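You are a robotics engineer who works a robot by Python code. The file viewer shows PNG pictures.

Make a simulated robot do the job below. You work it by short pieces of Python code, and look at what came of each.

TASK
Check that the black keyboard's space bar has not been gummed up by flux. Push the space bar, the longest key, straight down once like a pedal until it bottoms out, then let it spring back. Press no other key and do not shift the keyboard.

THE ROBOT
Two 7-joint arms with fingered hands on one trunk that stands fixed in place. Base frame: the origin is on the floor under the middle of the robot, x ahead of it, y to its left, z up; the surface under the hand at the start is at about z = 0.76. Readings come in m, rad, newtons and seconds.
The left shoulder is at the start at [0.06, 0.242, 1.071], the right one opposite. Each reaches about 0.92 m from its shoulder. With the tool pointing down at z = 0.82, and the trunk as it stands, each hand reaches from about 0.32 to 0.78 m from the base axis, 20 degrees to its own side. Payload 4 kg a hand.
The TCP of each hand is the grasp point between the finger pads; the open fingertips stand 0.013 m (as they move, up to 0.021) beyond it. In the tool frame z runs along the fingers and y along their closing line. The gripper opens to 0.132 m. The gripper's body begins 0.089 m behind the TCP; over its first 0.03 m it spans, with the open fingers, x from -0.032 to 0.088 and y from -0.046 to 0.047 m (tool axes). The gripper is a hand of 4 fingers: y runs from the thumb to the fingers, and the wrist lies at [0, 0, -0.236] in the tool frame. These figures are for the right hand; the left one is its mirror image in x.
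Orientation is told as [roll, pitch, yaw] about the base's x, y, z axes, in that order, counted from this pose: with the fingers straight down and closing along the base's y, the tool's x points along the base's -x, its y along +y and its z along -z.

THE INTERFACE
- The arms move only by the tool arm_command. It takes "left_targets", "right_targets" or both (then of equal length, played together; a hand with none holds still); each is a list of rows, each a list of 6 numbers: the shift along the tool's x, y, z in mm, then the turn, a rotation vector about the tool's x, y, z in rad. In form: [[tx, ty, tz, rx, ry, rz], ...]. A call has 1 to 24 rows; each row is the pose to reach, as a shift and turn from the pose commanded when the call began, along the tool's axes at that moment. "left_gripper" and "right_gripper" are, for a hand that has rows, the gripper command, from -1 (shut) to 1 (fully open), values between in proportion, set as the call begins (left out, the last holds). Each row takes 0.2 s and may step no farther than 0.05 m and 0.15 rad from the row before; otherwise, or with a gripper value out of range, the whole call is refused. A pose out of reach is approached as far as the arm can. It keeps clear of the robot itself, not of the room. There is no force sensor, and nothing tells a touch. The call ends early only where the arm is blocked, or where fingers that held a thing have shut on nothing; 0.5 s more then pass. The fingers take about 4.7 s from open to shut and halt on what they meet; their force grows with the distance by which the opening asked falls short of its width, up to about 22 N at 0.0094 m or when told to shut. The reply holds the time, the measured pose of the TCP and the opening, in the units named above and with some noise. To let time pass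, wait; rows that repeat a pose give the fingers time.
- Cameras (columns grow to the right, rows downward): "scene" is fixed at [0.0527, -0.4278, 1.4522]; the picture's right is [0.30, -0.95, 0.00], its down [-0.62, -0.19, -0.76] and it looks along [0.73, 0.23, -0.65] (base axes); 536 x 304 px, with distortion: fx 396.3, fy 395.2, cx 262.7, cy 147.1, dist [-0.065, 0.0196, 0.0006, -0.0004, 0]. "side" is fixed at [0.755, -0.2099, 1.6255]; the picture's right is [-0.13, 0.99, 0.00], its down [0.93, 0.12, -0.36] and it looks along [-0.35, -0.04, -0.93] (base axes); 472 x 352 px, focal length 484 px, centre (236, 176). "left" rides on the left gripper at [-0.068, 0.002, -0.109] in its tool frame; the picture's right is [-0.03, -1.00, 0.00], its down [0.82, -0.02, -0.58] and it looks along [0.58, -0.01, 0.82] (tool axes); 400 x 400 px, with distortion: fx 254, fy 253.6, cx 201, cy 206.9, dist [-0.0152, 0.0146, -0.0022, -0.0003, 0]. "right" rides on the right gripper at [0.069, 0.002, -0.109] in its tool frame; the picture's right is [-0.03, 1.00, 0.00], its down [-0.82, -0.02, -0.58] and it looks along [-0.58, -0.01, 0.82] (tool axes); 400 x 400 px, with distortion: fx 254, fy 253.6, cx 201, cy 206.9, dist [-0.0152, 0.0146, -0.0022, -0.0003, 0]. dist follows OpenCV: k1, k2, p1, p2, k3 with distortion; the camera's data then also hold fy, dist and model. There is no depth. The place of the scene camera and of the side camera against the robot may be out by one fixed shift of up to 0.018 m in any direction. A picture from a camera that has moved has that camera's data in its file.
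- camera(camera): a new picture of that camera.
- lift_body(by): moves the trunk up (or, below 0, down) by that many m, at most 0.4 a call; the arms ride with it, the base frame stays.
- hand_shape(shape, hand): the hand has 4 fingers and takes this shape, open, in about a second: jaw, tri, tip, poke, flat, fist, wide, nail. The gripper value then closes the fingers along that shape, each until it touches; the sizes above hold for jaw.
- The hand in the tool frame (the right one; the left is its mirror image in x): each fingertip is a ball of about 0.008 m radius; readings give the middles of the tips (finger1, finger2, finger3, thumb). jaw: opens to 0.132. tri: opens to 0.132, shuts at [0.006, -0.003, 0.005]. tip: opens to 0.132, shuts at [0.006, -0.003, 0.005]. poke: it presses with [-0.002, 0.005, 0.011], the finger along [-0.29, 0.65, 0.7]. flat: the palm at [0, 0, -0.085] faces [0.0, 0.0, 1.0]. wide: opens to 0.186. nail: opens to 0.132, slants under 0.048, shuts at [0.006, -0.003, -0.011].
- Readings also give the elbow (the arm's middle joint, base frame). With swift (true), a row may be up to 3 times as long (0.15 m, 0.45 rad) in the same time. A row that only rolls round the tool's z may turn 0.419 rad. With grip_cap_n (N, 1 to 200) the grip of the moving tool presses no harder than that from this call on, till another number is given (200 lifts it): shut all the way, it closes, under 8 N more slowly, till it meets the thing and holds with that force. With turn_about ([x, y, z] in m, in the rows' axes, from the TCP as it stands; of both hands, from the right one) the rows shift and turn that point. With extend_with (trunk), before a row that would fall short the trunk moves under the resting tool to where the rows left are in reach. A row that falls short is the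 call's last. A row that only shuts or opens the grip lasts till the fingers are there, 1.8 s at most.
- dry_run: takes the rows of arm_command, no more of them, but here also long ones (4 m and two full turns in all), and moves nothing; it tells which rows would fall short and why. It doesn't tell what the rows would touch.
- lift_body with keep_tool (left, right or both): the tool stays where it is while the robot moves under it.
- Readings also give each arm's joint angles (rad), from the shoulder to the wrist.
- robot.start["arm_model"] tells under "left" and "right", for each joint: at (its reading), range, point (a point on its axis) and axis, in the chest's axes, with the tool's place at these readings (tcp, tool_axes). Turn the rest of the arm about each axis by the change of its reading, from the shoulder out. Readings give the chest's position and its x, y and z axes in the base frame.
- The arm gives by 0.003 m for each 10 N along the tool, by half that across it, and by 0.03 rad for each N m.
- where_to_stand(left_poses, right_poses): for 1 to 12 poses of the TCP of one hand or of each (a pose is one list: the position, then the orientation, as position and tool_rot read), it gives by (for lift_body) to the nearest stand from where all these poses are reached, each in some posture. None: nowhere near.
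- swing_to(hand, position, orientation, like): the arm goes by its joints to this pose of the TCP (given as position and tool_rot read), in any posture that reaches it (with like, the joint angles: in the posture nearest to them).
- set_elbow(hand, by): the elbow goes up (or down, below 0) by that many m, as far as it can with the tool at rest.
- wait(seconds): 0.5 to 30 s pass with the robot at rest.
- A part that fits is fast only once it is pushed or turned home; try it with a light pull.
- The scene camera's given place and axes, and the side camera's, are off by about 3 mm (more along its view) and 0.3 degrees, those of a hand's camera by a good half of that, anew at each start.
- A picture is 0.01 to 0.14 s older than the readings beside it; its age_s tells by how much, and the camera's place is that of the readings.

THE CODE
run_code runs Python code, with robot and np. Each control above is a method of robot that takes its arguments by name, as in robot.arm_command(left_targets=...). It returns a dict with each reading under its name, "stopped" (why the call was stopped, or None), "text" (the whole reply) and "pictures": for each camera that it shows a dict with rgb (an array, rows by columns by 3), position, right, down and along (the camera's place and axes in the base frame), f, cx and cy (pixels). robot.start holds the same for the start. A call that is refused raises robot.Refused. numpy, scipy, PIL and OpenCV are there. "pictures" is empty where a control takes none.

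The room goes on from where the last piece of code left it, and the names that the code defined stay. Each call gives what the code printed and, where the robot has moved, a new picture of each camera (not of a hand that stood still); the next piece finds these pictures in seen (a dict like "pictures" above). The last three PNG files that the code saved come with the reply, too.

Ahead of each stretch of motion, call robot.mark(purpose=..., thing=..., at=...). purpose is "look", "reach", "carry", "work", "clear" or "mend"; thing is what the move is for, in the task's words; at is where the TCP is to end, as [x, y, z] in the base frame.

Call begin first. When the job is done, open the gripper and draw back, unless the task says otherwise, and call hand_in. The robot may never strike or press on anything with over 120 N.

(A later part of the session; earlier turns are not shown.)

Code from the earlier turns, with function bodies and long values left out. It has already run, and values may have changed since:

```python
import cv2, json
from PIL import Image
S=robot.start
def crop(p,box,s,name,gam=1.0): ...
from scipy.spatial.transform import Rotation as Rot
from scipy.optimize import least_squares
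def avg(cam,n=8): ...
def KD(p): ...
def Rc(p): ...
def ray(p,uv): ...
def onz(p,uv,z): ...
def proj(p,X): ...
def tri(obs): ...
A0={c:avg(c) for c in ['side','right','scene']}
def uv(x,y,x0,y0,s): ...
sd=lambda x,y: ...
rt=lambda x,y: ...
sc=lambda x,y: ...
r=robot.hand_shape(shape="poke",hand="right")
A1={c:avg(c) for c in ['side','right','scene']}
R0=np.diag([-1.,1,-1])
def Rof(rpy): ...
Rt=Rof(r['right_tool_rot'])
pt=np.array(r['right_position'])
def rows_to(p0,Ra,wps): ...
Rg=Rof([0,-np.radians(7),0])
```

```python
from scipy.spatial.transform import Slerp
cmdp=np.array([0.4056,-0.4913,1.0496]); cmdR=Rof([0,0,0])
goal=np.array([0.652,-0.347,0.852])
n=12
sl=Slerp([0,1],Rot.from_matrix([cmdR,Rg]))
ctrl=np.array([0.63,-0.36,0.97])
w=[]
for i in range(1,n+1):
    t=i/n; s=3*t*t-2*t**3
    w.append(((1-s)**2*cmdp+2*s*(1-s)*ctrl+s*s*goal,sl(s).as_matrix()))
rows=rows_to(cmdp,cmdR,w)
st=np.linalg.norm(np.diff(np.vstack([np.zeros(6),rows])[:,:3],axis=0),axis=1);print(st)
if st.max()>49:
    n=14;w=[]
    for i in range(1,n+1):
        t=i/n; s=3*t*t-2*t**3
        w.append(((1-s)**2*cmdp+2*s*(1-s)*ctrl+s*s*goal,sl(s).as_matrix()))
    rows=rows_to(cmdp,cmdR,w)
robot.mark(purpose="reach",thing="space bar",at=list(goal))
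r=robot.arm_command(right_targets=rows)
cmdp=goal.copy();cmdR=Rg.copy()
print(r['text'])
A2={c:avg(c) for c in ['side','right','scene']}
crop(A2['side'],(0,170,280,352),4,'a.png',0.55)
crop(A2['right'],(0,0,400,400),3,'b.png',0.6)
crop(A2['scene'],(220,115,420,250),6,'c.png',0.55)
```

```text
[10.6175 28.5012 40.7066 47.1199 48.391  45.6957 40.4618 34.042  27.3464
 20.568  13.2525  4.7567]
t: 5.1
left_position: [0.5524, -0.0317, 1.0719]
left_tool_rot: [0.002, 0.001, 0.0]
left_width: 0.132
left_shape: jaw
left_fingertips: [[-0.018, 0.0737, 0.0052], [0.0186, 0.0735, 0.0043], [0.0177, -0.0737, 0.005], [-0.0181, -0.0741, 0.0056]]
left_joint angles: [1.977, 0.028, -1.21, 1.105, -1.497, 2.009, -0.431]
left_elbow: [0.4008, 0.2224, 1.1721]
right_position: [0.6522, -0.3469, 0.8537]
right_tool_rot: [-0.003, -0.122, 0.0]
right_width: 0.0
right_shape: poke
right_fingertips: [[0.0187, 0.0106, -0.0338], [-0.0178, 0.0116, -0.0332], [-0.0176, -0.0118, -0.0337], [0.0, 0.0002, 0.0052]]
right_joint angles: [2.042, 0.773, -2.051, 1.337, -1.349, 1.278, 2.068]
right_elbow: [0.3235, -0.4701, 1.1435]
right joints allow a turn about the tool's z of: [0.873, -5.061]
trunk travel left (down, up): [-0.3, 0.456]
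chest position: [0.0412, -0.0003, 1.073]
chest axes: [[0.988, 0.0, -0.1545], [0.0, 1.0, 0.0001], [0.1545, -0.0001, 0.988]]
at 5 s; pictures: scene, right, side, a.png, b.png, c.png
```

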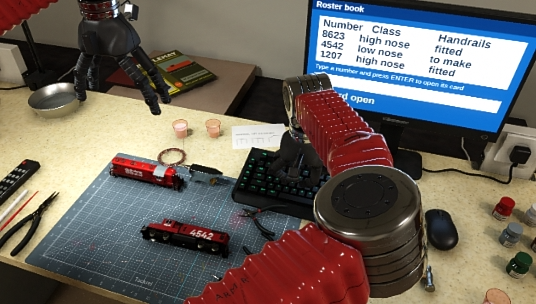

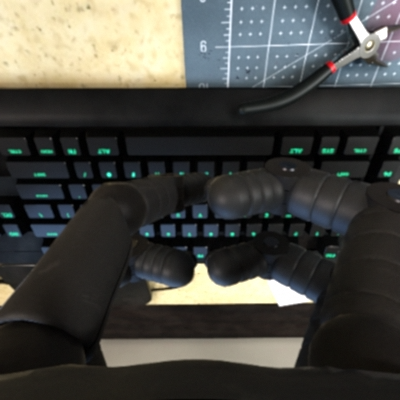

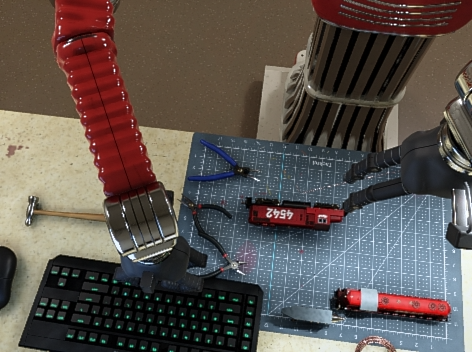

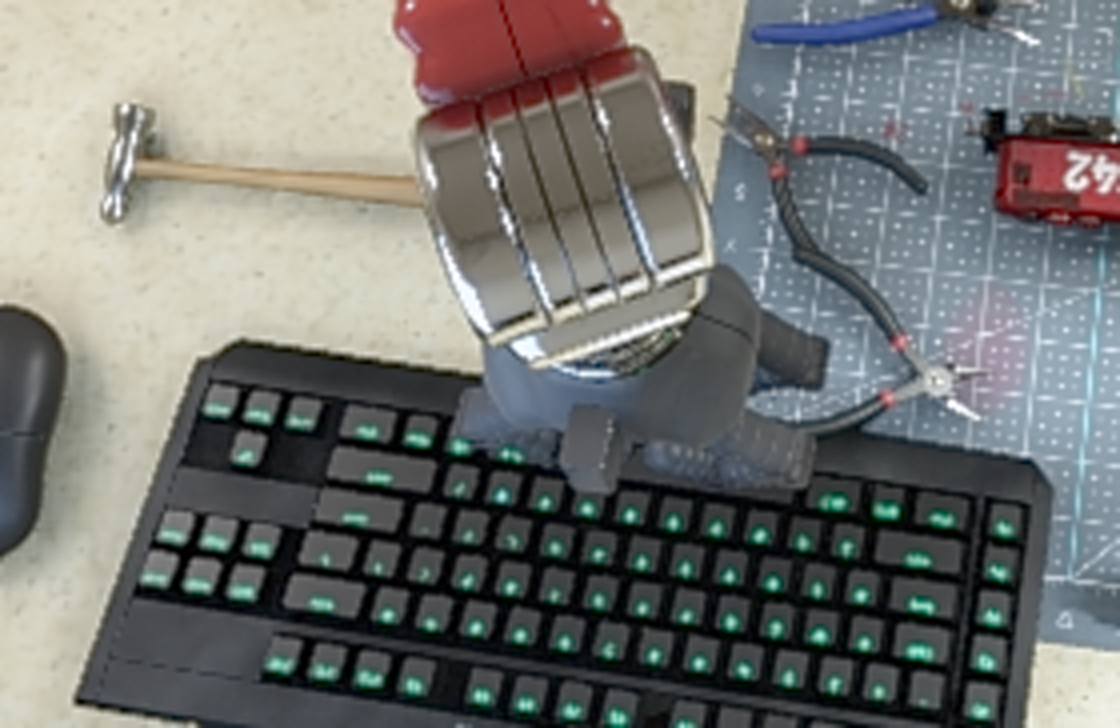

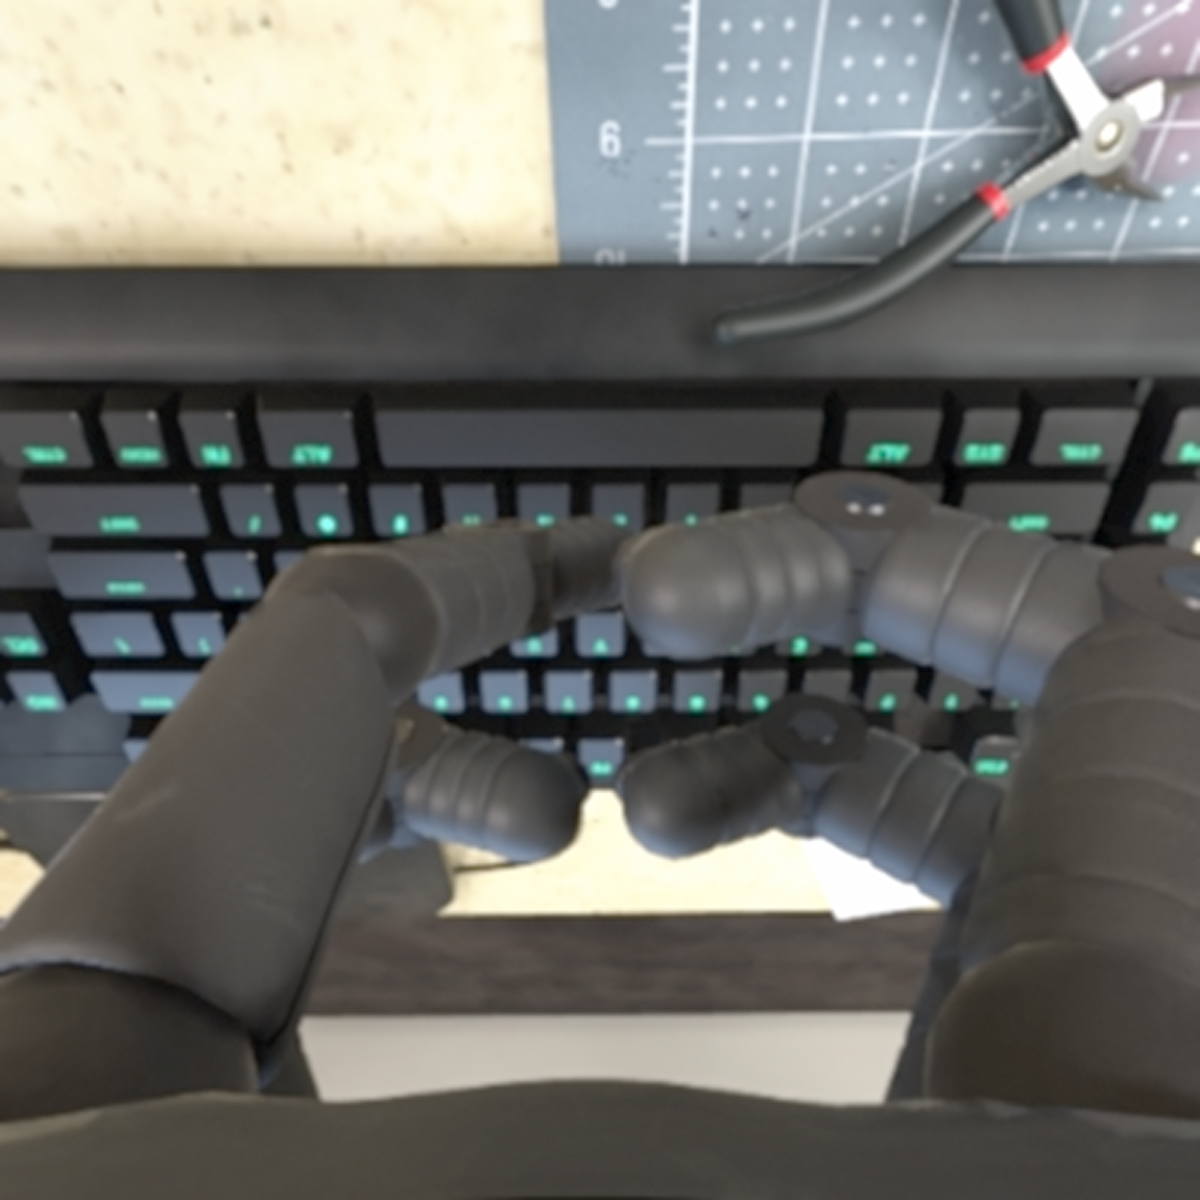

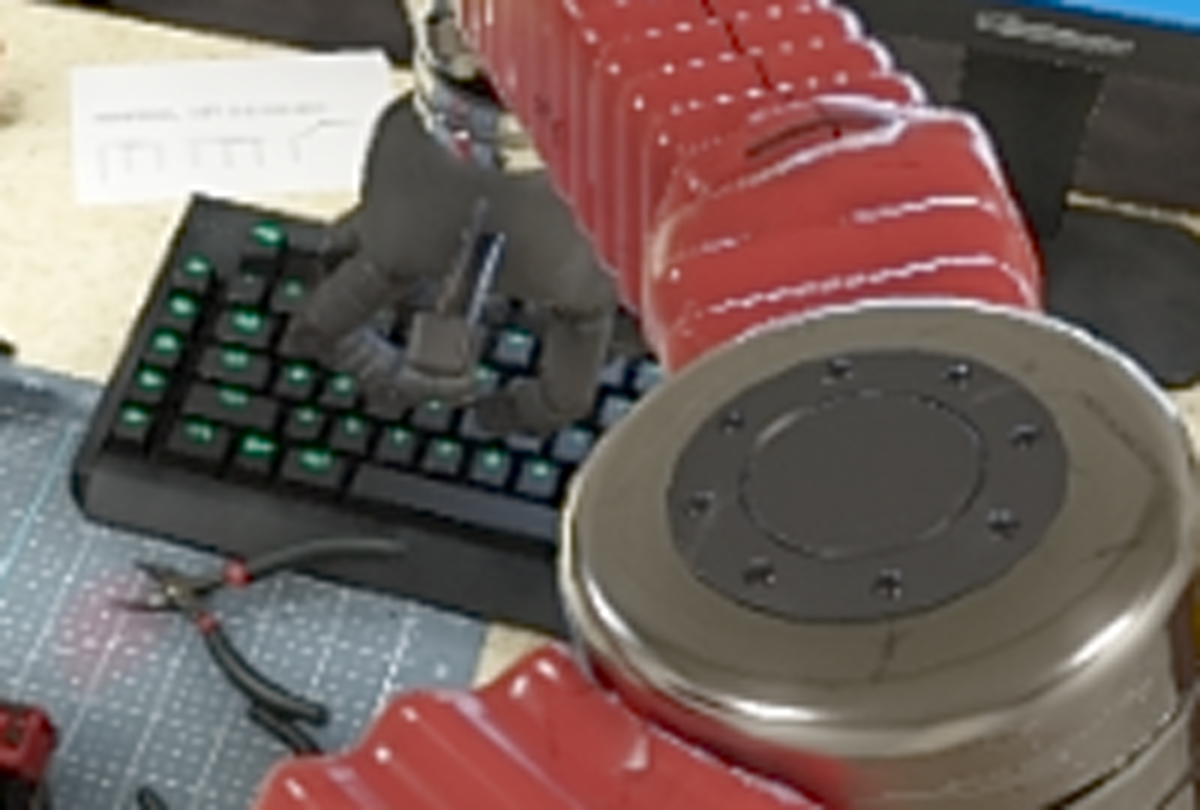

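```python
def green(p):
    im=p['rgb']; return np.clip(im[...,1]-0.6*im[...,0]-0.4*im[...,2]-6,0,None)
def cen(p,q,rx,ry):
    g=green(p); q=np.array(q,float)
    Y,X=np.mgrid[:g.shape[0],:g.shape[1]]
    for _ in range(5):
        m=(np.abs(X-q[0])<=rx)&(np.abs(Y-q[1])<=ry)
        w=g*m*p['rgb'][...,1]; q=np.array([(w*X).sum(),(w*Y).sum()])/w.sum()
    return q
# name: side(5x), right0(7x), scene(6x), right2(3x)
F={'lalt':((990,275),(1120,269),(316,341),(887,453)),
'ralt':((591,215),(616,269),None,(312,454)),
'fn':((524,208),(531,270),None,(216,455)),
'menu':((471,198),(462,270),(787,457),(140,455)),
'rctrl':((408,188),(380,271),(851,465),(44,455)),
'win':((1057,288),None,(258,325),(984,453)),
'lctrl':((1127,298),None,(198,311),(1080,451)),
'rshift':((423,246),(421,326),(826,417),(119,523)),
'lshift':((1098,348),None,(233,277),(1029,522)),
'dot':((577,269),(610,327),None,(326,523)),
'comma':((631,278),(675,328),None,(400,523)),
'slash':((524,262),(543,329),None,(254,523)),
'enter':((394,297),(401,382),None,(125,587)),
'back':((351,404),(394,491),None,(157,702)),
}
obs=[]
for k,(a,b,c,d) in F.items():
    if a: obs.append((k,'side',A0['side'],cen(A0['side'],uv(*a,10,240,5),5,3)))
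    if b: obs.append((k,'r0',A0['right'],cen(A0['right'],uv(*b,155,195,7),4.5,3.5)))
    if c: obs.append((k,'scene',A0['scene'],cen(A0['scene'],uv(*c,220,135,6),4,3)))
    if d: obs.append((k,'r2',A2['right'],cen(A2['right'],uv(*d,0,0,3),10,5)))
extra=[('red','side',A0['side'],uv(1232,105,110,260,11)),('red','scene',A0['scene'],uv(125,527,250,170,13)),('red','r2',A2['right'],uv(993,201,0,0,3))]
obs+=extra
def adj(p,d,hand):
    q=dict(p); R=Rc(p)
    q['position']=np.array(p['position'])+(R.T@d[:3] if hand else d[:3])
    R2=Rot.from_rotvec(d[3:6]).as_matrix()@R
    q['right'],q['down'],q['along']=R2
    return q
def BA(obs):
    names=sorted({o[0] for o in obs})
    hv=sorted({o[1] for o in obs if o[1][0]=='r'})
    X0=[tri([(o[2],o[3]) for o in obs if o[0]==n])[0] for n in names]
    nb=18+6*len(hv)
    def cam(x,c,p):
        if c=='side': return adj(p,x[0:6],False)
        if c=='scene': return adj(p,x[6:12],False)
        i=hv.index(c); return adj(p,x[12:18]+x[18+6*i:24+6*i],True)
    sig=np.r_[[.01]*3,[.005]*3,[.01]*3,[.005]*3,[.0015]*3,[.003]*3,([.0002]*3+[.0007]*3)*len(hv)]
    def res(x):
        X=x[nb:].reshape(-1,3)
        rr=[(proj(cam(x,c,p),X[names.index(k)])[0]-u)/0.25 for k,c,p,u in obs]
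        return np.r_[np.concatenate(rr),x[:nb]/sig]
    s=least_squares(res,np.r_[np.zeros(nb),np.ravel(X0)],x_scale=1e-3)
    C=np.linalg.inv(s.jac.T@s.jac); sd_=np.sqrt(np.diag(C))
    print('rms px',np.sqrt(np.mean(s.fun[:2*len(obs)]**2))*.25); print(s.x[:nb].reshape(-1,6))
    for i,n in enumerate(names): print(n,s.x[nb+3*i:nb+3*i+3],sd_[nb+3*i:nb+3*i+3])
    return s.x,cam,dict(zip(names,s.x[nb:].reshape(-1,3)))
xs,cam,PT=BA(obs)
for k in F: print(k,tri([(o[2],o[3]) for o in obs if o[0]==k and o[1][0]=='r']))
zt=np.mean([PT[k][2] for k in ('lalt','ralt')])
c2=cam(xs,'r2',A2['right'])
for q in [(378,410),(822,409),(384,465),(818,464),(600,484),(600,378)]:
    print(q,onz(c2,uv(*q,0,0,3),zt),onz(A2['right'],uv(*q,0,0,3),zt))
Rt=Rof(r['right_tool_rot']); pt=np.array(r['right_position'])
im=cv2.resize((np.clip(A2['right']['rgb'][110:300,100:300]/255,0,1)**.5*255).astype(np.uint8),None,fx=6,fy=6,interpolation=cv2.INTER_CUBIC)
def ball(p,C,rad=0.008):
    d=C-p['position'];L=np.linalg.norm(d);d/=L;a=np.cross(d,[0,1,0]);a/=np.linalg.norm(a);b=np.cross(d,a)
    rr=rad/np.sqrt(1-(rad/L)**2)
    return proj(p,[C+rr*(np.cos(t)*a+np.sin(t)*b) for t in np.linspace(0,6.28,40)])
for t in r['right_fingertips']:
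    for cc,col in ((A2['right'],(255,0,0)),(c2,(255,255,0))):
        for q in ball(cc,pt+Rt@np.array(t)):
            cv2.circle(im,tuple(int(v) for v in (q-[100,110]+.5)*6),1,col,-1)
Image.fromarray(im).save('a.png')
```

```text
rms px 0.0838363803561679
[[ 0.0044 -0.0082 -0.0008 -0.0005  0.0025  0.0009]
 [ 0.0085 -0.0136  0.0005 -0.0018 -0.0048 -0.0032]
 [ 0.0005 -0.0002 -0.     -0.0017  0.0012  0.0013]
 [-0.     -0.      0.     -0.0001  0.0001  0.0001]
 [ 0.      0.     -0.      0.0001 -0.0001 -0.0001]]
back [ 0.7311 -0.4796  0.8053] [0.0016 0.0017 0.0017]
comma [ 0.6792 -0.4002  0.7929] [0.0016 0.0016 0.0017]
dot [ 0.6785 -0.4187  0.7931] [0.0016 0.0016 0.0017]
enter [ 0.6954 -0.4767  0.7963] [0.0016 0.0017 0.0017]
fn [ 0.6601 -0.4416  0.7899] [0.0016 0.0016 0.0017]
lalt [ 0.6631 -0.2796  0.7902] [0.0016 0.0016 0.0019]
lctrl [ 0.6643 -0.2338  0.7901] [0.0016 0.0017 0.0019]
lshift [ 0.6821 -0.2411  0.7937] [0.0017 0.0016 0.0018]
menu [ 0.6595 -0.4598  0.79  ] [0.0016 0.0016 0.0017]
ralt [ 0.6603 -0.4179  0.79  ] [0.0016 0.0016 0.0017]
rctrl [ 0.6589 -0.4826  0.7901] [0.0016 0.0016 0.0017]
red [ 0.6135 -0.2642  0.7734] [0.0016 0.0016 0.002 ]
rshift [ 0.6776 -0.4716  0.7928] [0.0016 0.0016 0.0017]
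slash [ 0.6779 -0.437   0.7934] [0.0016 0.0016 0.0017]
win [ 0.6638 -0.2569  0.7901] [0.0016 0.0016 0.0019]
lalt (array([ 0.6605, -0.2819,  0.7957]), [array([-0.1,  0. ]), array([ 0.2, -0. ])])
ralt (array([ 0.6604, -0.4178,  0.7912]), [array([ 0. , -0.1]), array([-0.1,  0.4])])
fn (array([ 0.66  , -0.4412,  0.7913]), [array([ 0. , -0.1]), array([-0.1,  0.3])])
menu (array([ 0.6596, -0.4596,  0.791 ]), [array([ 0. , -0.1]), array([-0.1,  0.4])])
rctrl (array([ 0.6594, -0.4827,  0.7907]), [array([ 0. , -0.2]), array([-0.1,  0.4])])
win (array([ 0.8694, -0.065 ,  0.4378]), [array([0., 0.])])
lctrl (array([ 0.5539, -0.3643,  0.9801]), [array([0., 0.])])
rshift (array([ 0.6776, -0.4713,  0.7938]), [array([ 0. , -0.1]), array([-0.1,  0.3])])
lshift (array([ 0.5991, -0.3185,  0.9115]), [array([0., 0.])])
dot (array([ 0.6785, -0.4186,  0.7943]), [array([ 0. , -0.2]), array([-0.1,  0.5])])
comma (array([ 0.6794, -0.4003,  0.7941]), [array([ 0.1, -0.3]), array([-0.2,  0.7])])
slash (array([ 0.6783, -0.4371,  0.7944]), [array([ 0. , -0.3]), array([-0.2,  0.8])])
enter (array([ 0.6958, -0.4767,  0.7972]), [array([ 0. , -0.3]), array([-0.1,  0.7])])
back (array([ 0.7313, -0.4795,  0.8061]), [array([-0. , -0.2]), array([-0. ,  0.4])])
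(378, 410) [ 0.6494 -0.3997  0.7901] [ 0.6499 -0.4     0.7901]
(822, 409) [ 0.6517 -0.2975  0.7901] [ 0.6523 -0.2976  0.7901]
(384, 465) [ 0.6638 -0.4014  0.7901] [ 0.6643 -0.4017  0.7901]
(818, 464) [ 0.6661 -0.2961  0.7901] [ 0.6667 -0.2962  0.7901]
(600, 484) [ 0.6704 -0.3491  0.7901] [ 0.671  -0.3494  0.7901]
(600, 378) [ 0.643  -0.3483  0.7901] [ 0.6435 -0.3486  0.7901]
at 5 s; pictures: a.png
```

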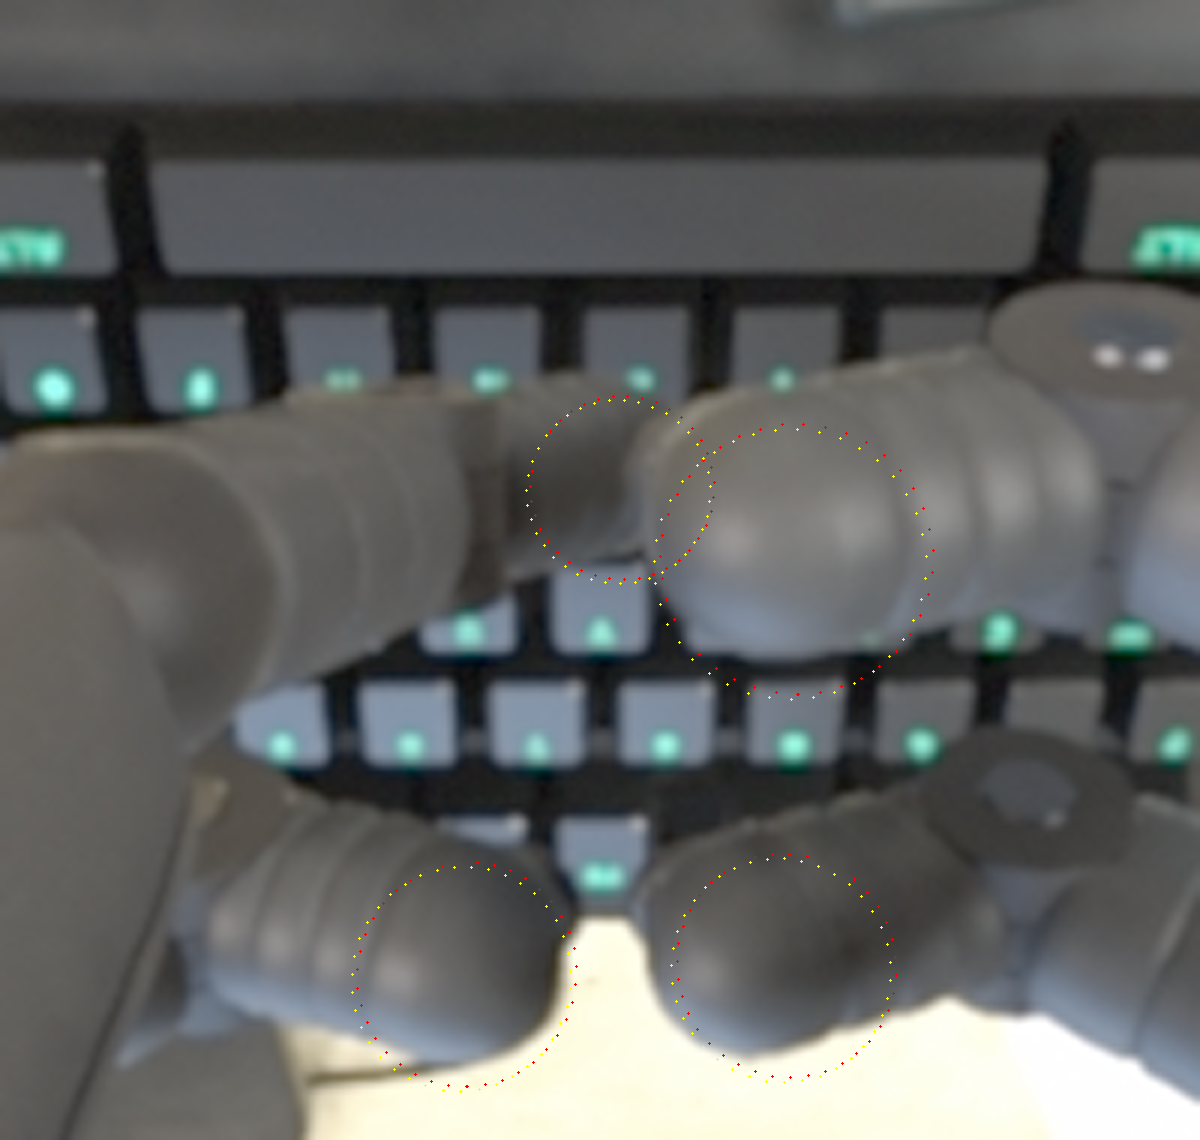

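```python
def over(p,rd,box,s,ds,gam=.5):
    x0,y0,x1,y1=box
    Rt=Rof(rd['right_tool_rot']); pt=np.array(rd['right_position'])
    im=cv2.resize((np.clip(p['rgb'][y0:y1,x0:x1]/255,0,1)**gam*255).astype(np.uint8),None,fx=s,fy=s,interpolation=cv2.INTER_CUBIC)
    for t in rd['right_fingertips']:
        for d,col in zip(ds,((255,0,0),(0,255,255))):
            for q in ball(adj(p,np.array(d),True),pt+Rt@np.array(t)):
                cv2.circle(im,tuple(int(v) for v in (q-[x0,y0]+.5)*s),2,col,-1)
    return im
ds=[np.zeros(6),[0.001,0.0022,0,0,0,0]]
Image.fromarray(np.hstack([over(A0['right'],S,(10,130,100,250),8,ds),over(A0['right'],S,(305,125,395,245),8,ds)])).save('a.png')
Image.fromarray(over(A2['right'],r,(140,155,270,295),9,ds)).save('b.png')
# table height from specks / mat marks
print(tri([(cam(xs,'side',A0['side']),uv(650,126,110,260,11)),(c2,uv(558,264,0,0,3)),(cam(xs,'scene',A0['scene']),uv(668,637,250,170,13))]))
crop(A2['right'],(170,0,330,100),8,'c.png',1)
```

```text
(array([ 0.6271, -0.3576,  0.7619]), [array([-0.1,  0. ]), array([ 0.4, -0.1]), array([ 0.1, -0. ])])
at 5 s; pictures: a.png, b.png, c.png
```

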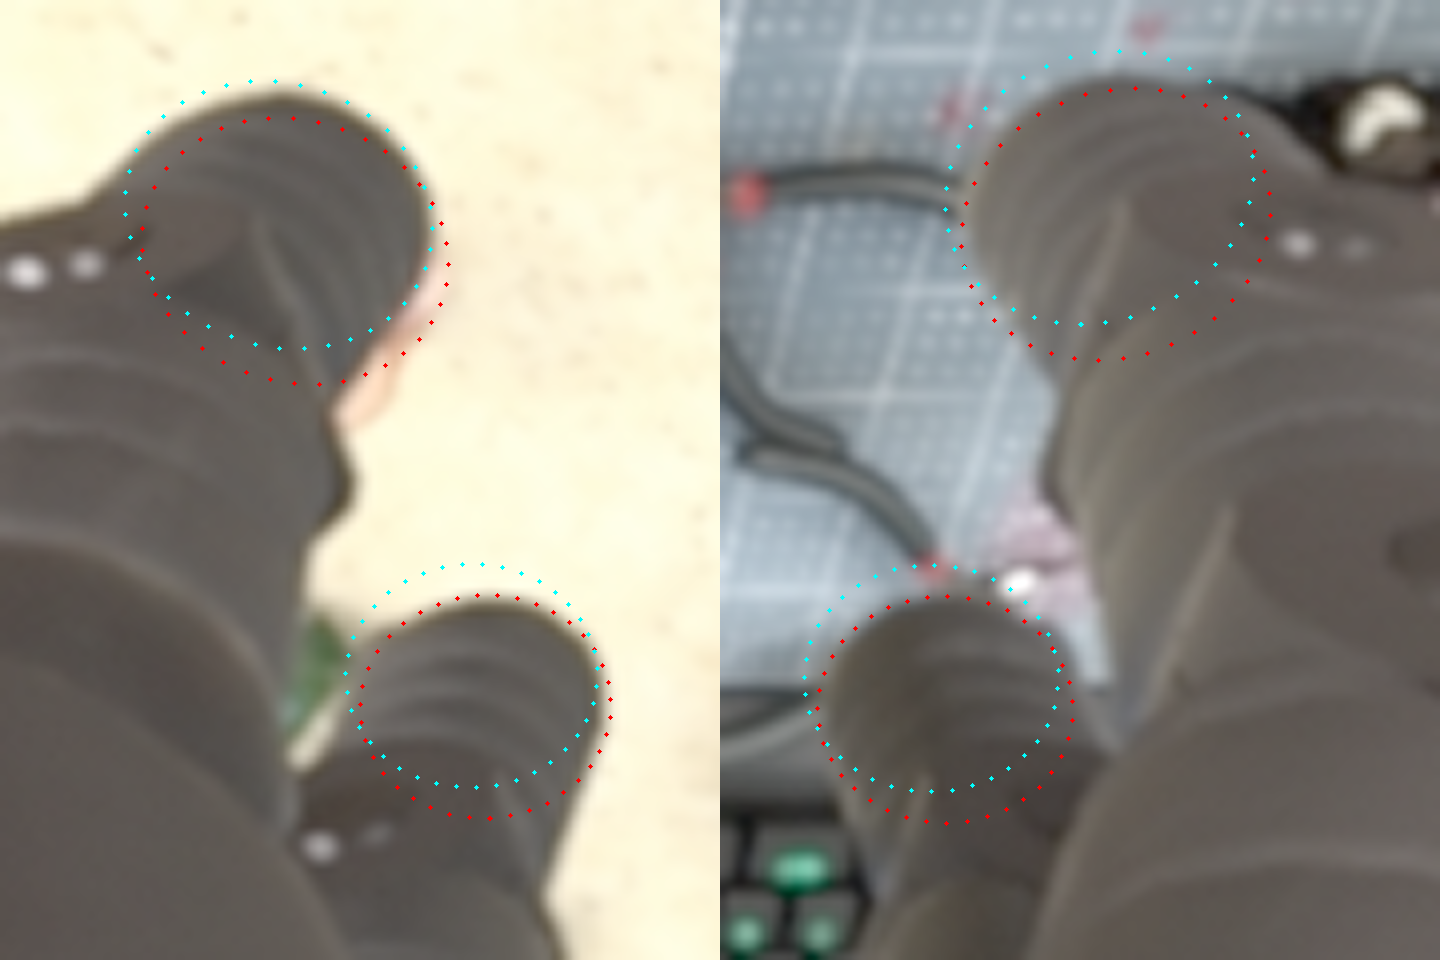

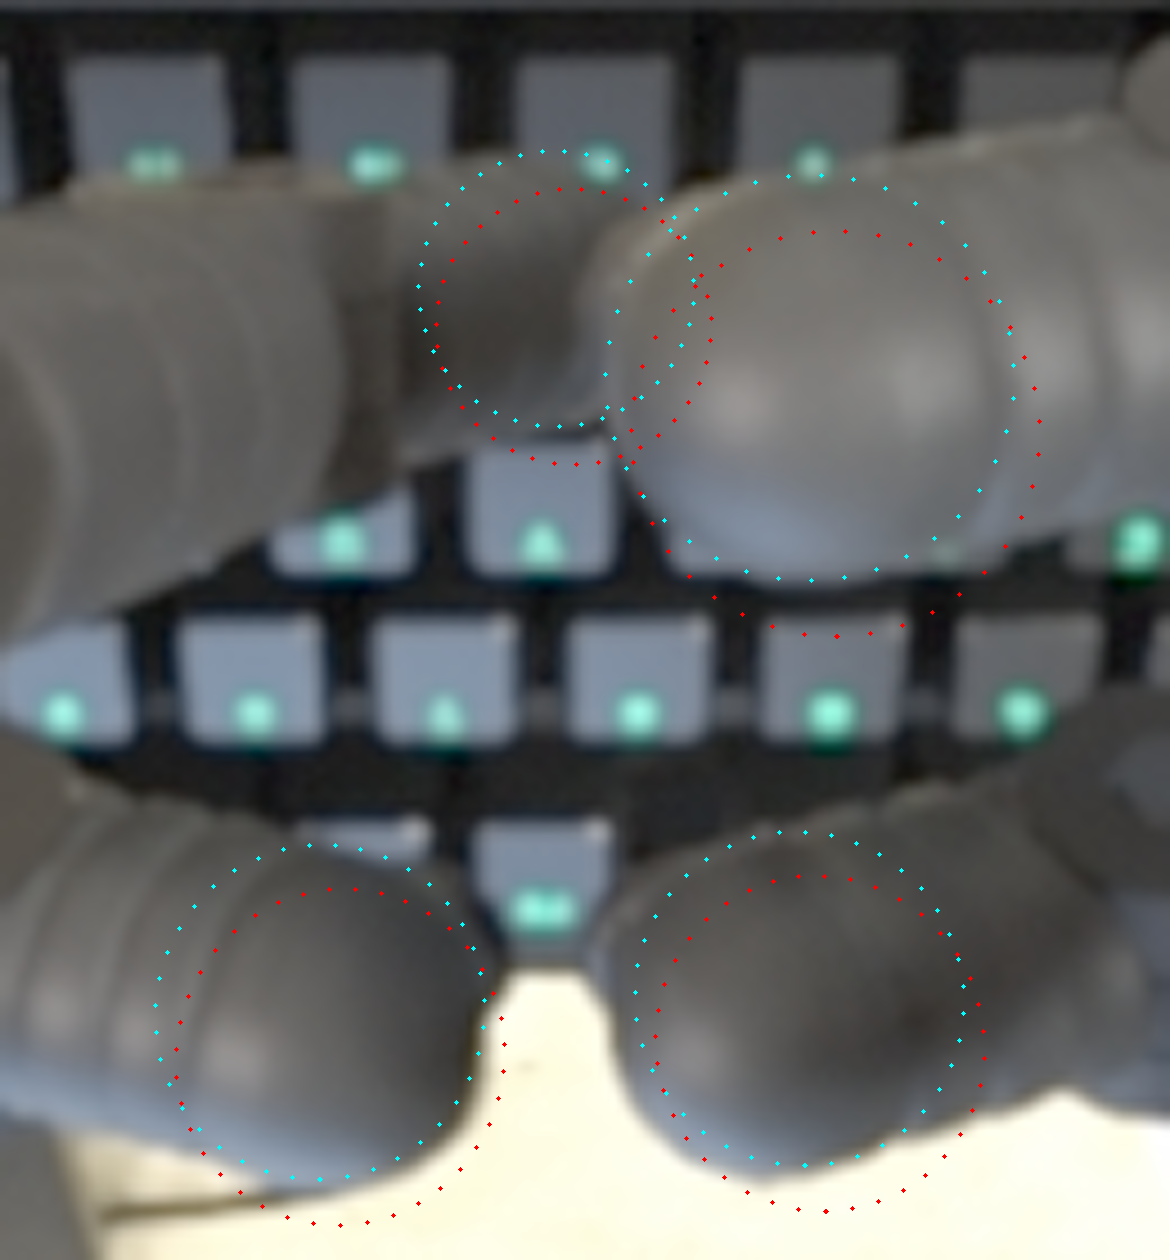

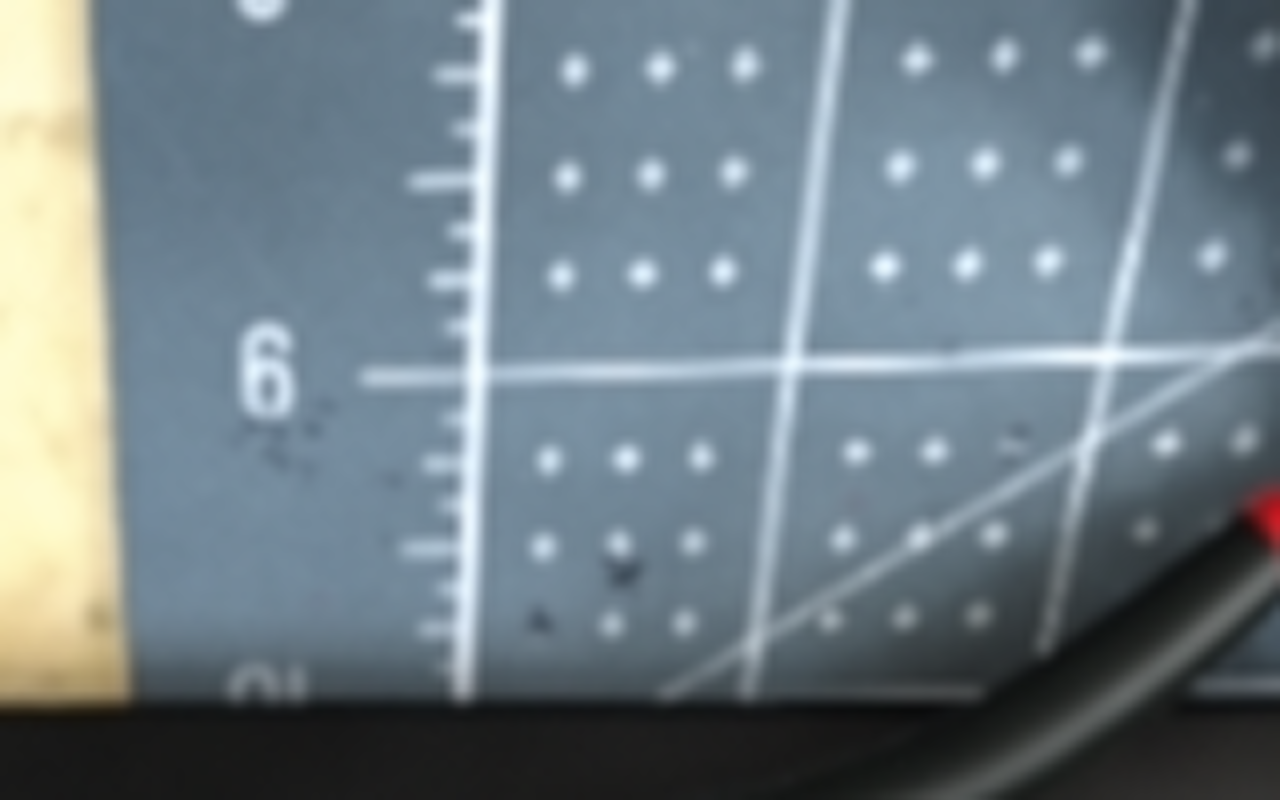

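```python
def avg2(cam='right',n=10):
    rs=[robot.camera(camera=cam) for _ in range(n)]
    ps=[q['pictures'][cam] for q in rs]
    p=dict(ps[-1]); p['rgb']=np.mean([q['rgb'].astype(np.float32) for q in ps],0)
    for k in ['position','right','down','along']: p[k]=np.mean([q[k] for q in ps],0)
    rd={k:np.mean([q[k] for q in rs],0) for k in ['right_position','right_tool_rot','right_fingertips'] if k in rs[0]}
    return p,rd
p,rd=avg2(); print(rd,p['position'],A2['right']['position'])
def go(goal,fr):
    global cmdp
    goal=np.array(goal,float)
    out=robot.arm_command(right_targets=rows_to(cmdp,cmdR,[(cmdp+(goal-cmdp)*f,cmdR) for f in fr]))
    cmdp=goal
    print(out['stopped'],out['t'],out['right_position'],out['right_tool_rot'],out['right_fingertips'])
    return out
g=[0.656,-0.349,0.809]
robot.mark(purpose="reach",thing="space bar",at=g)
r3=go(g,[.2,.5,.78,.94,1])
p3,rd3=avg2(); print(rd3,p3['position'])
Image.fromarray(over(p3,r3,(80,120,320,300),5,ds)).save('a.png')
crop(p3,(0,0,400,400),3,'b.png',0.6)
s3=avg('scene');crop(s3,(250,150,350,225),11,'c.png',0.55)
```

```text
{} [ 0.5697 -0.3457  0.953 ] [ 0.5697 -0.3457  0.953 ]
None 6.3 [0.6562, -0.3485, 0.8102] [-0.005, -0.121, -0.001] [[0.0187, 0.0106, -0.0338], [-0.0178, 0.0116, -0.0332], [-0.0176, -0.0118, -0.0337], [0.0, 0.0002, 0.0052]]
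{} [ 0.5746 -0.348   0.9111]
at 6 s; pictures: scene, right, side, a.png, b.png, c.png
```

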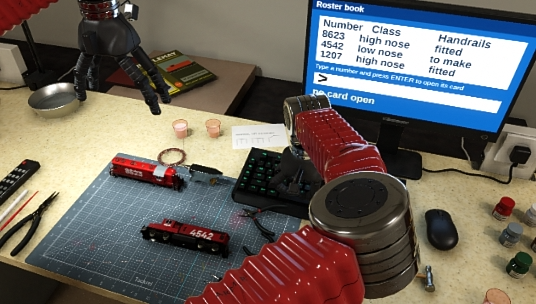

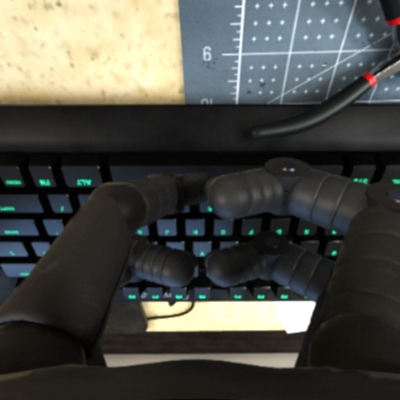

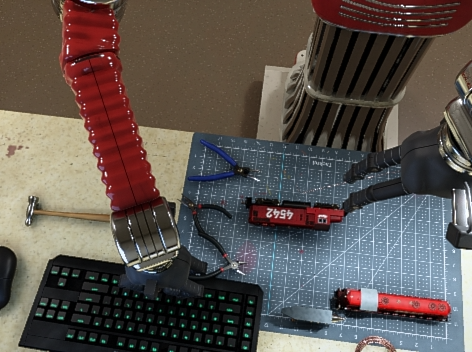

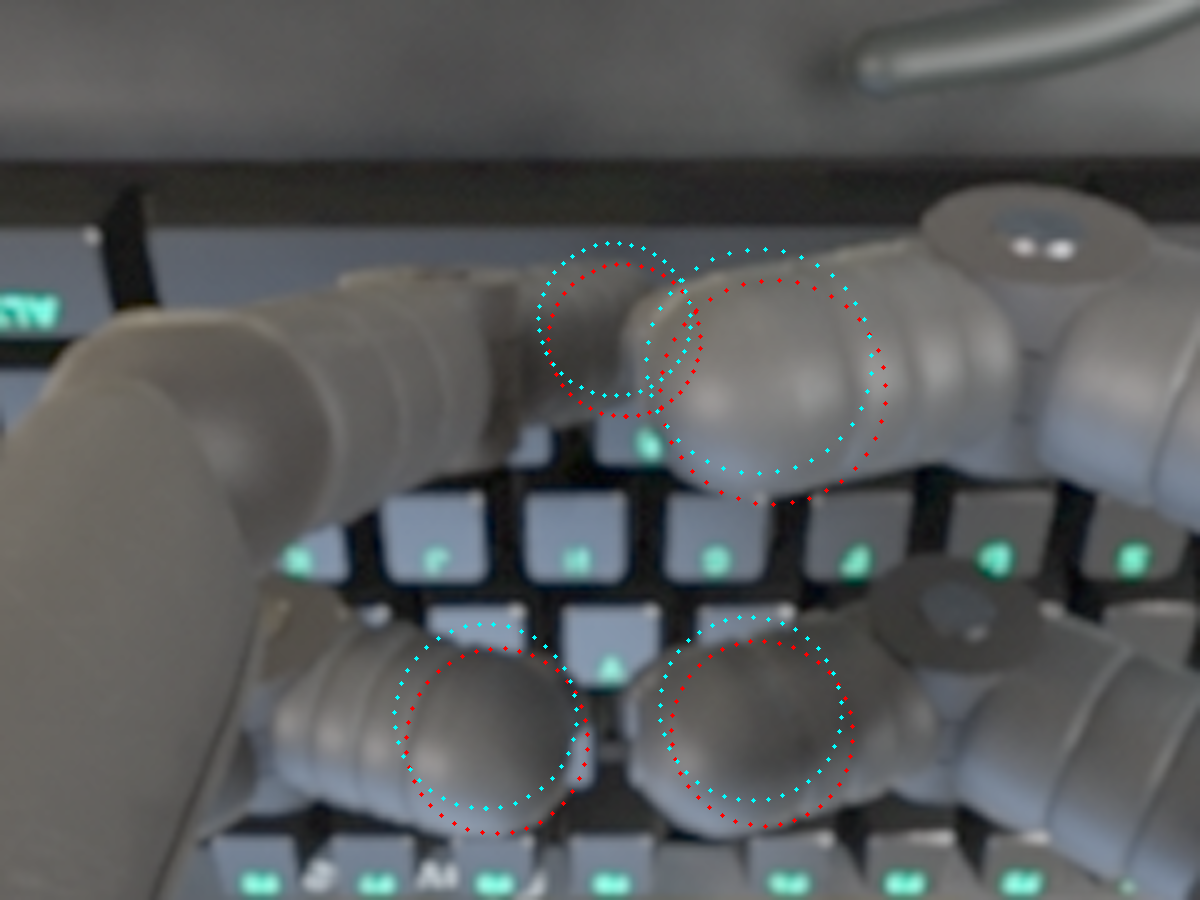

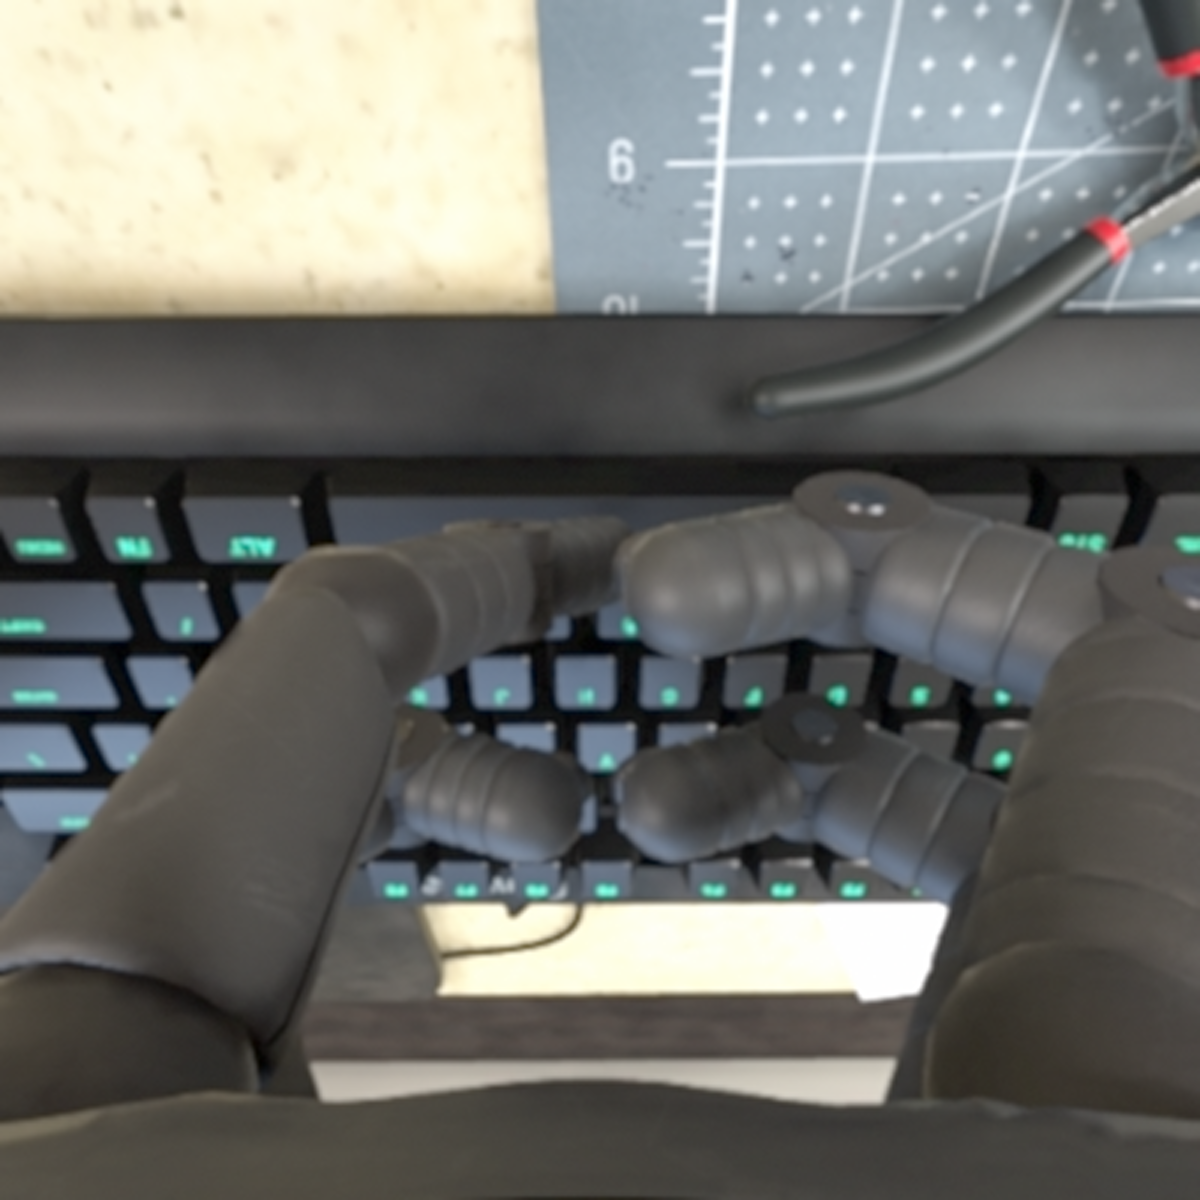

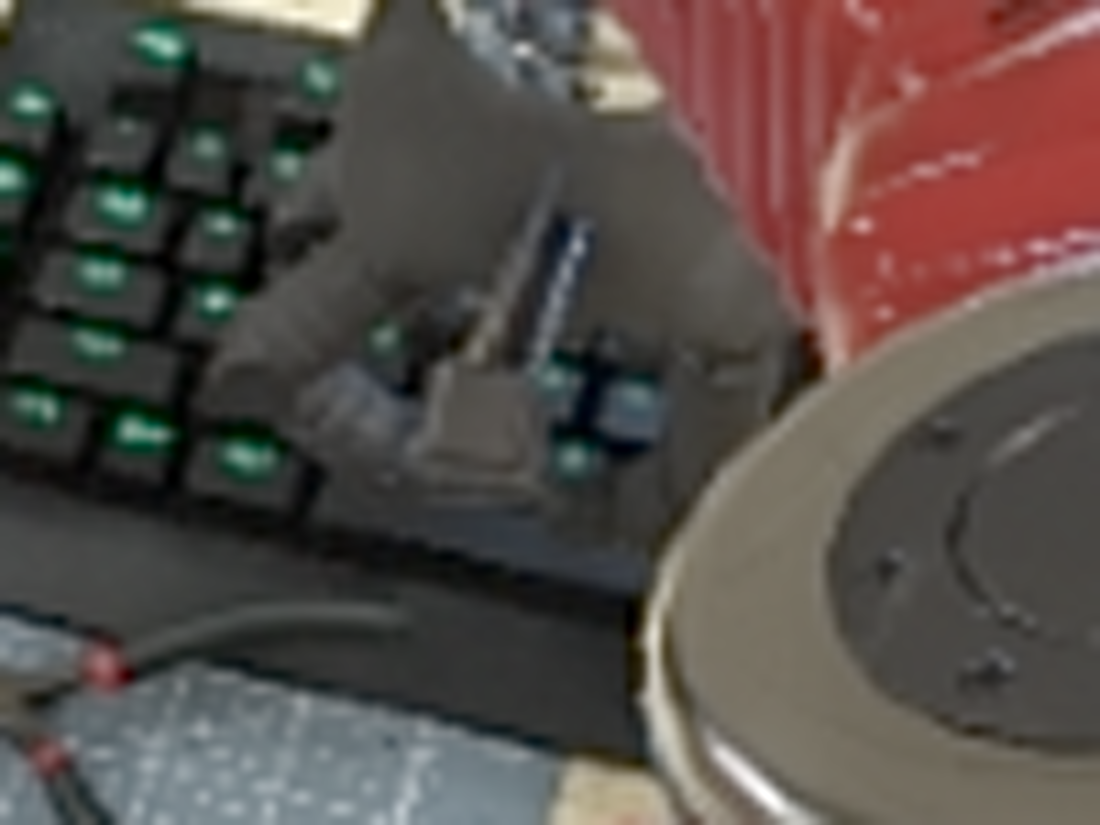

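```python
F3={'ralt':(252,547),'fn':(134,547),'menu':(40,548),'slash':(186,626),'enter':(35,696)}
obs3=obs+[(k,'r3',p3,cen(p3,uv(*v,0,0,3),12,6)) for k,v in F3.items()]+[('red','r3',p3,uv(1108,240,0,0,3))]
# more keys: side(5x), right0(7x), r2, r3
G={'J':((643,334),(699,380),None,(502,696)),'H':((698,340),(768,380),(534,645),(586,696)),'G':((751,347),(833,380),None,(670,696)),'F':((806,355),(898,380),None,(753,696)),'D':((861,362),(963,380),None,(837,696)),'S':((916,367),(1028,380),None,(920,696))}
for k,(a,b,c,d) in G.items():
    obs3+=[(k,'side',A0['side'],cen(A0['side'],uv(*a,10,240,5),4,3)),(k,'r0',A0['right'],cen(A0['right'],uv(*b,155,195,7),4,3.5))]
    X=tri([(cam(xs,o[1],o[2]),o[3]) for o in obs3[-2:]])
    print(k,X,proj(p3,X[0])*3,d)
```

```text
J (array([ 0.6968, -0.3914,  0.7966]), [array([0., 0.]), array([-0.,  0.])]) [[420.0086 686.8705]] (502, 696)
H (array([ 0.6972, -0.3732,  0.7964]), [array([-0.1,  0.1]), array([ 0., -0.])]) [[502.8265 686.3076]] (586, 696)
G (array([ 0.698 , -0.3547,  0.7964]), [array([0., 0.]), array([-0.,  0.])]) [[586.9341 687.3149]] (670, 696)
F (array([ 0.6983, -0.3364,  0.7964]), [array([-0. ,  0.1]), array([ 0., -0.])]) [[670.0702 686.8824]] (753, 696)
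D (array([ 0.6989, -0.3178,  0.7965]), [array([-0. ,  0.1]), array([ 0., -0.])]) [[754.0603 687.6566]] (837, 696)
S (array([ 0.6993, -0.2992,  0.7965]), [array([ 0.2, -0. ]), array([-0.1,  0.1])]) [[838.5062 687.3174]] (920, 696)
at 6 s; pictures: none, as the robot has not moved
```

```python
for k in G:
    PT[k]=tri([(cam(xs,o[1],o[2]),o[3]) for o in obs3 if o[0]==k])[0]
def pnp(p,keys,guess=None,show=True):
    g=guess or p
    O=[(PT[k],cen(p,proj(g,PT[k])[0],12 if len(k)>1 and k!='slash' else 7,6)) for k in keys]
    f=lambda d:np.r_[np.concatenate([(proj(adj(p,d,False),X)[0]-u)/.3 for X,u in O]),d[:3]/.002,(d[3:]-xs[15:18])/.002]
    s=least_squares(f,np.zeros(6),x_scale=1e-3)
    if show: print('pnp',s.x,np.abs(s.fun[:-6]).max()*.3)
    return adj(p,s.x,False)
c3=pnp(p3,['ralt','fn','menu','slash','enter','H','G','F','D','S'])
print(c3['position'],c2['position'])
Rt=Rof(r3['right_tool_rot']);pt=np.array(r3['right_position'])
print('cam by reading',pt+Rt@[0.069,0.002,-0.109])
tip=pt+Rt@np.array(r3['right_fingertips'][3]);print('tip by reading',tip)
L=np.linalg.norm([0.069,0.002,0.114])
o,d=ray(c3,uv(620,341,80,120,5));print('tip by picture',o+L*d)
# key-top plane
Q=np.array([PT[k] for k in ['lalt','ralt','fn','menu','rctrl','win','lctrl','rshift','lshift','dot','comma','slash']])
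co=np.linalg.lstsq(np.c_[Q[:,:2],np.ones(len(Q))],Q[:,2],rcond=None)[0];print(co)
def onpl(p,u,dz=0):
    o,d=ray(p,u);t=(co[0]*o[0]+co[1]*o[1]+co[2]+dz-o[2])/(d[2]-co[0]*d[0]-co[1]*d[1]);return o+t*d
for q in [(600,409),(600,466),(600,484)]: print(onpl(c2,uv(*q,0,0,3)))
print(onpl(c3,uv(600,495,0,0,3)))
```

```text
pnp [-0.0007  0.0008 -0.0013 -0.0016  0.0013 -0.0008] 0.47054331666547
[ 0.5739 -0.3472  0.9098] [ 0.5696 -0.3452  0.9529]
cam by reading [ 0.5746 -0.3459  0.9101]
tip by reading [ 0.6568 -0.3483  0.805 ]
tip by picture [ 0.6555 -0.3481  0.8044]
[ 0.1729 -0.0022  0.6749]
[ 0.6514 -0.3486  0.7883]
[ 0.665  -0.349   0.7906]
[ 0.6696 -0.3491  0.7914]
[ 0.6515 -0.3502  0.7883]
at 6 s; pictures: none, as the robot has not moved
```

```python
g=cmdp+[0,0,-0.0135]
robot.mark(purpose="work",thing="space bar",at=list(g))
r4=go(g,[.25,.5,.7,.87,1])
p4,_=avg2(n=4)
c4=pnp(p4,['ralt','fn','menu','slash','enter','H','G'])
print(c4['position'],c4['position']-c3['position'])
crop(p4,(0,110,400,260),4,'a.png',0.5)
s4=avg('scene',3);crop(s4,(250,150,350,225),11,'c.png',0.55);crop(s4,(300,0,536,130),5,'b.png',1)
```

```text
None 7.5 [0.6559, -0.3488, 0.7993] [-0.005, -0.121, -0.003] [[0.0187, 0.0106, -0.0338], [-0.0178, 0.0116, -0.0332], [-0.0176, -0.0118, -0.0337], [0.0, 0.0002, 0.0052]]
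pnp [-0.0005  0.0004 -0.0003 -0.0023  0.0063  0.0038] 0.9604014671224768
[ 0.5738 -0.3464  0.8999] [-0.0001  0.0008 -0.0099]
at 8 s; pictures: scene, right, side, a.png, c.png, b.png
```

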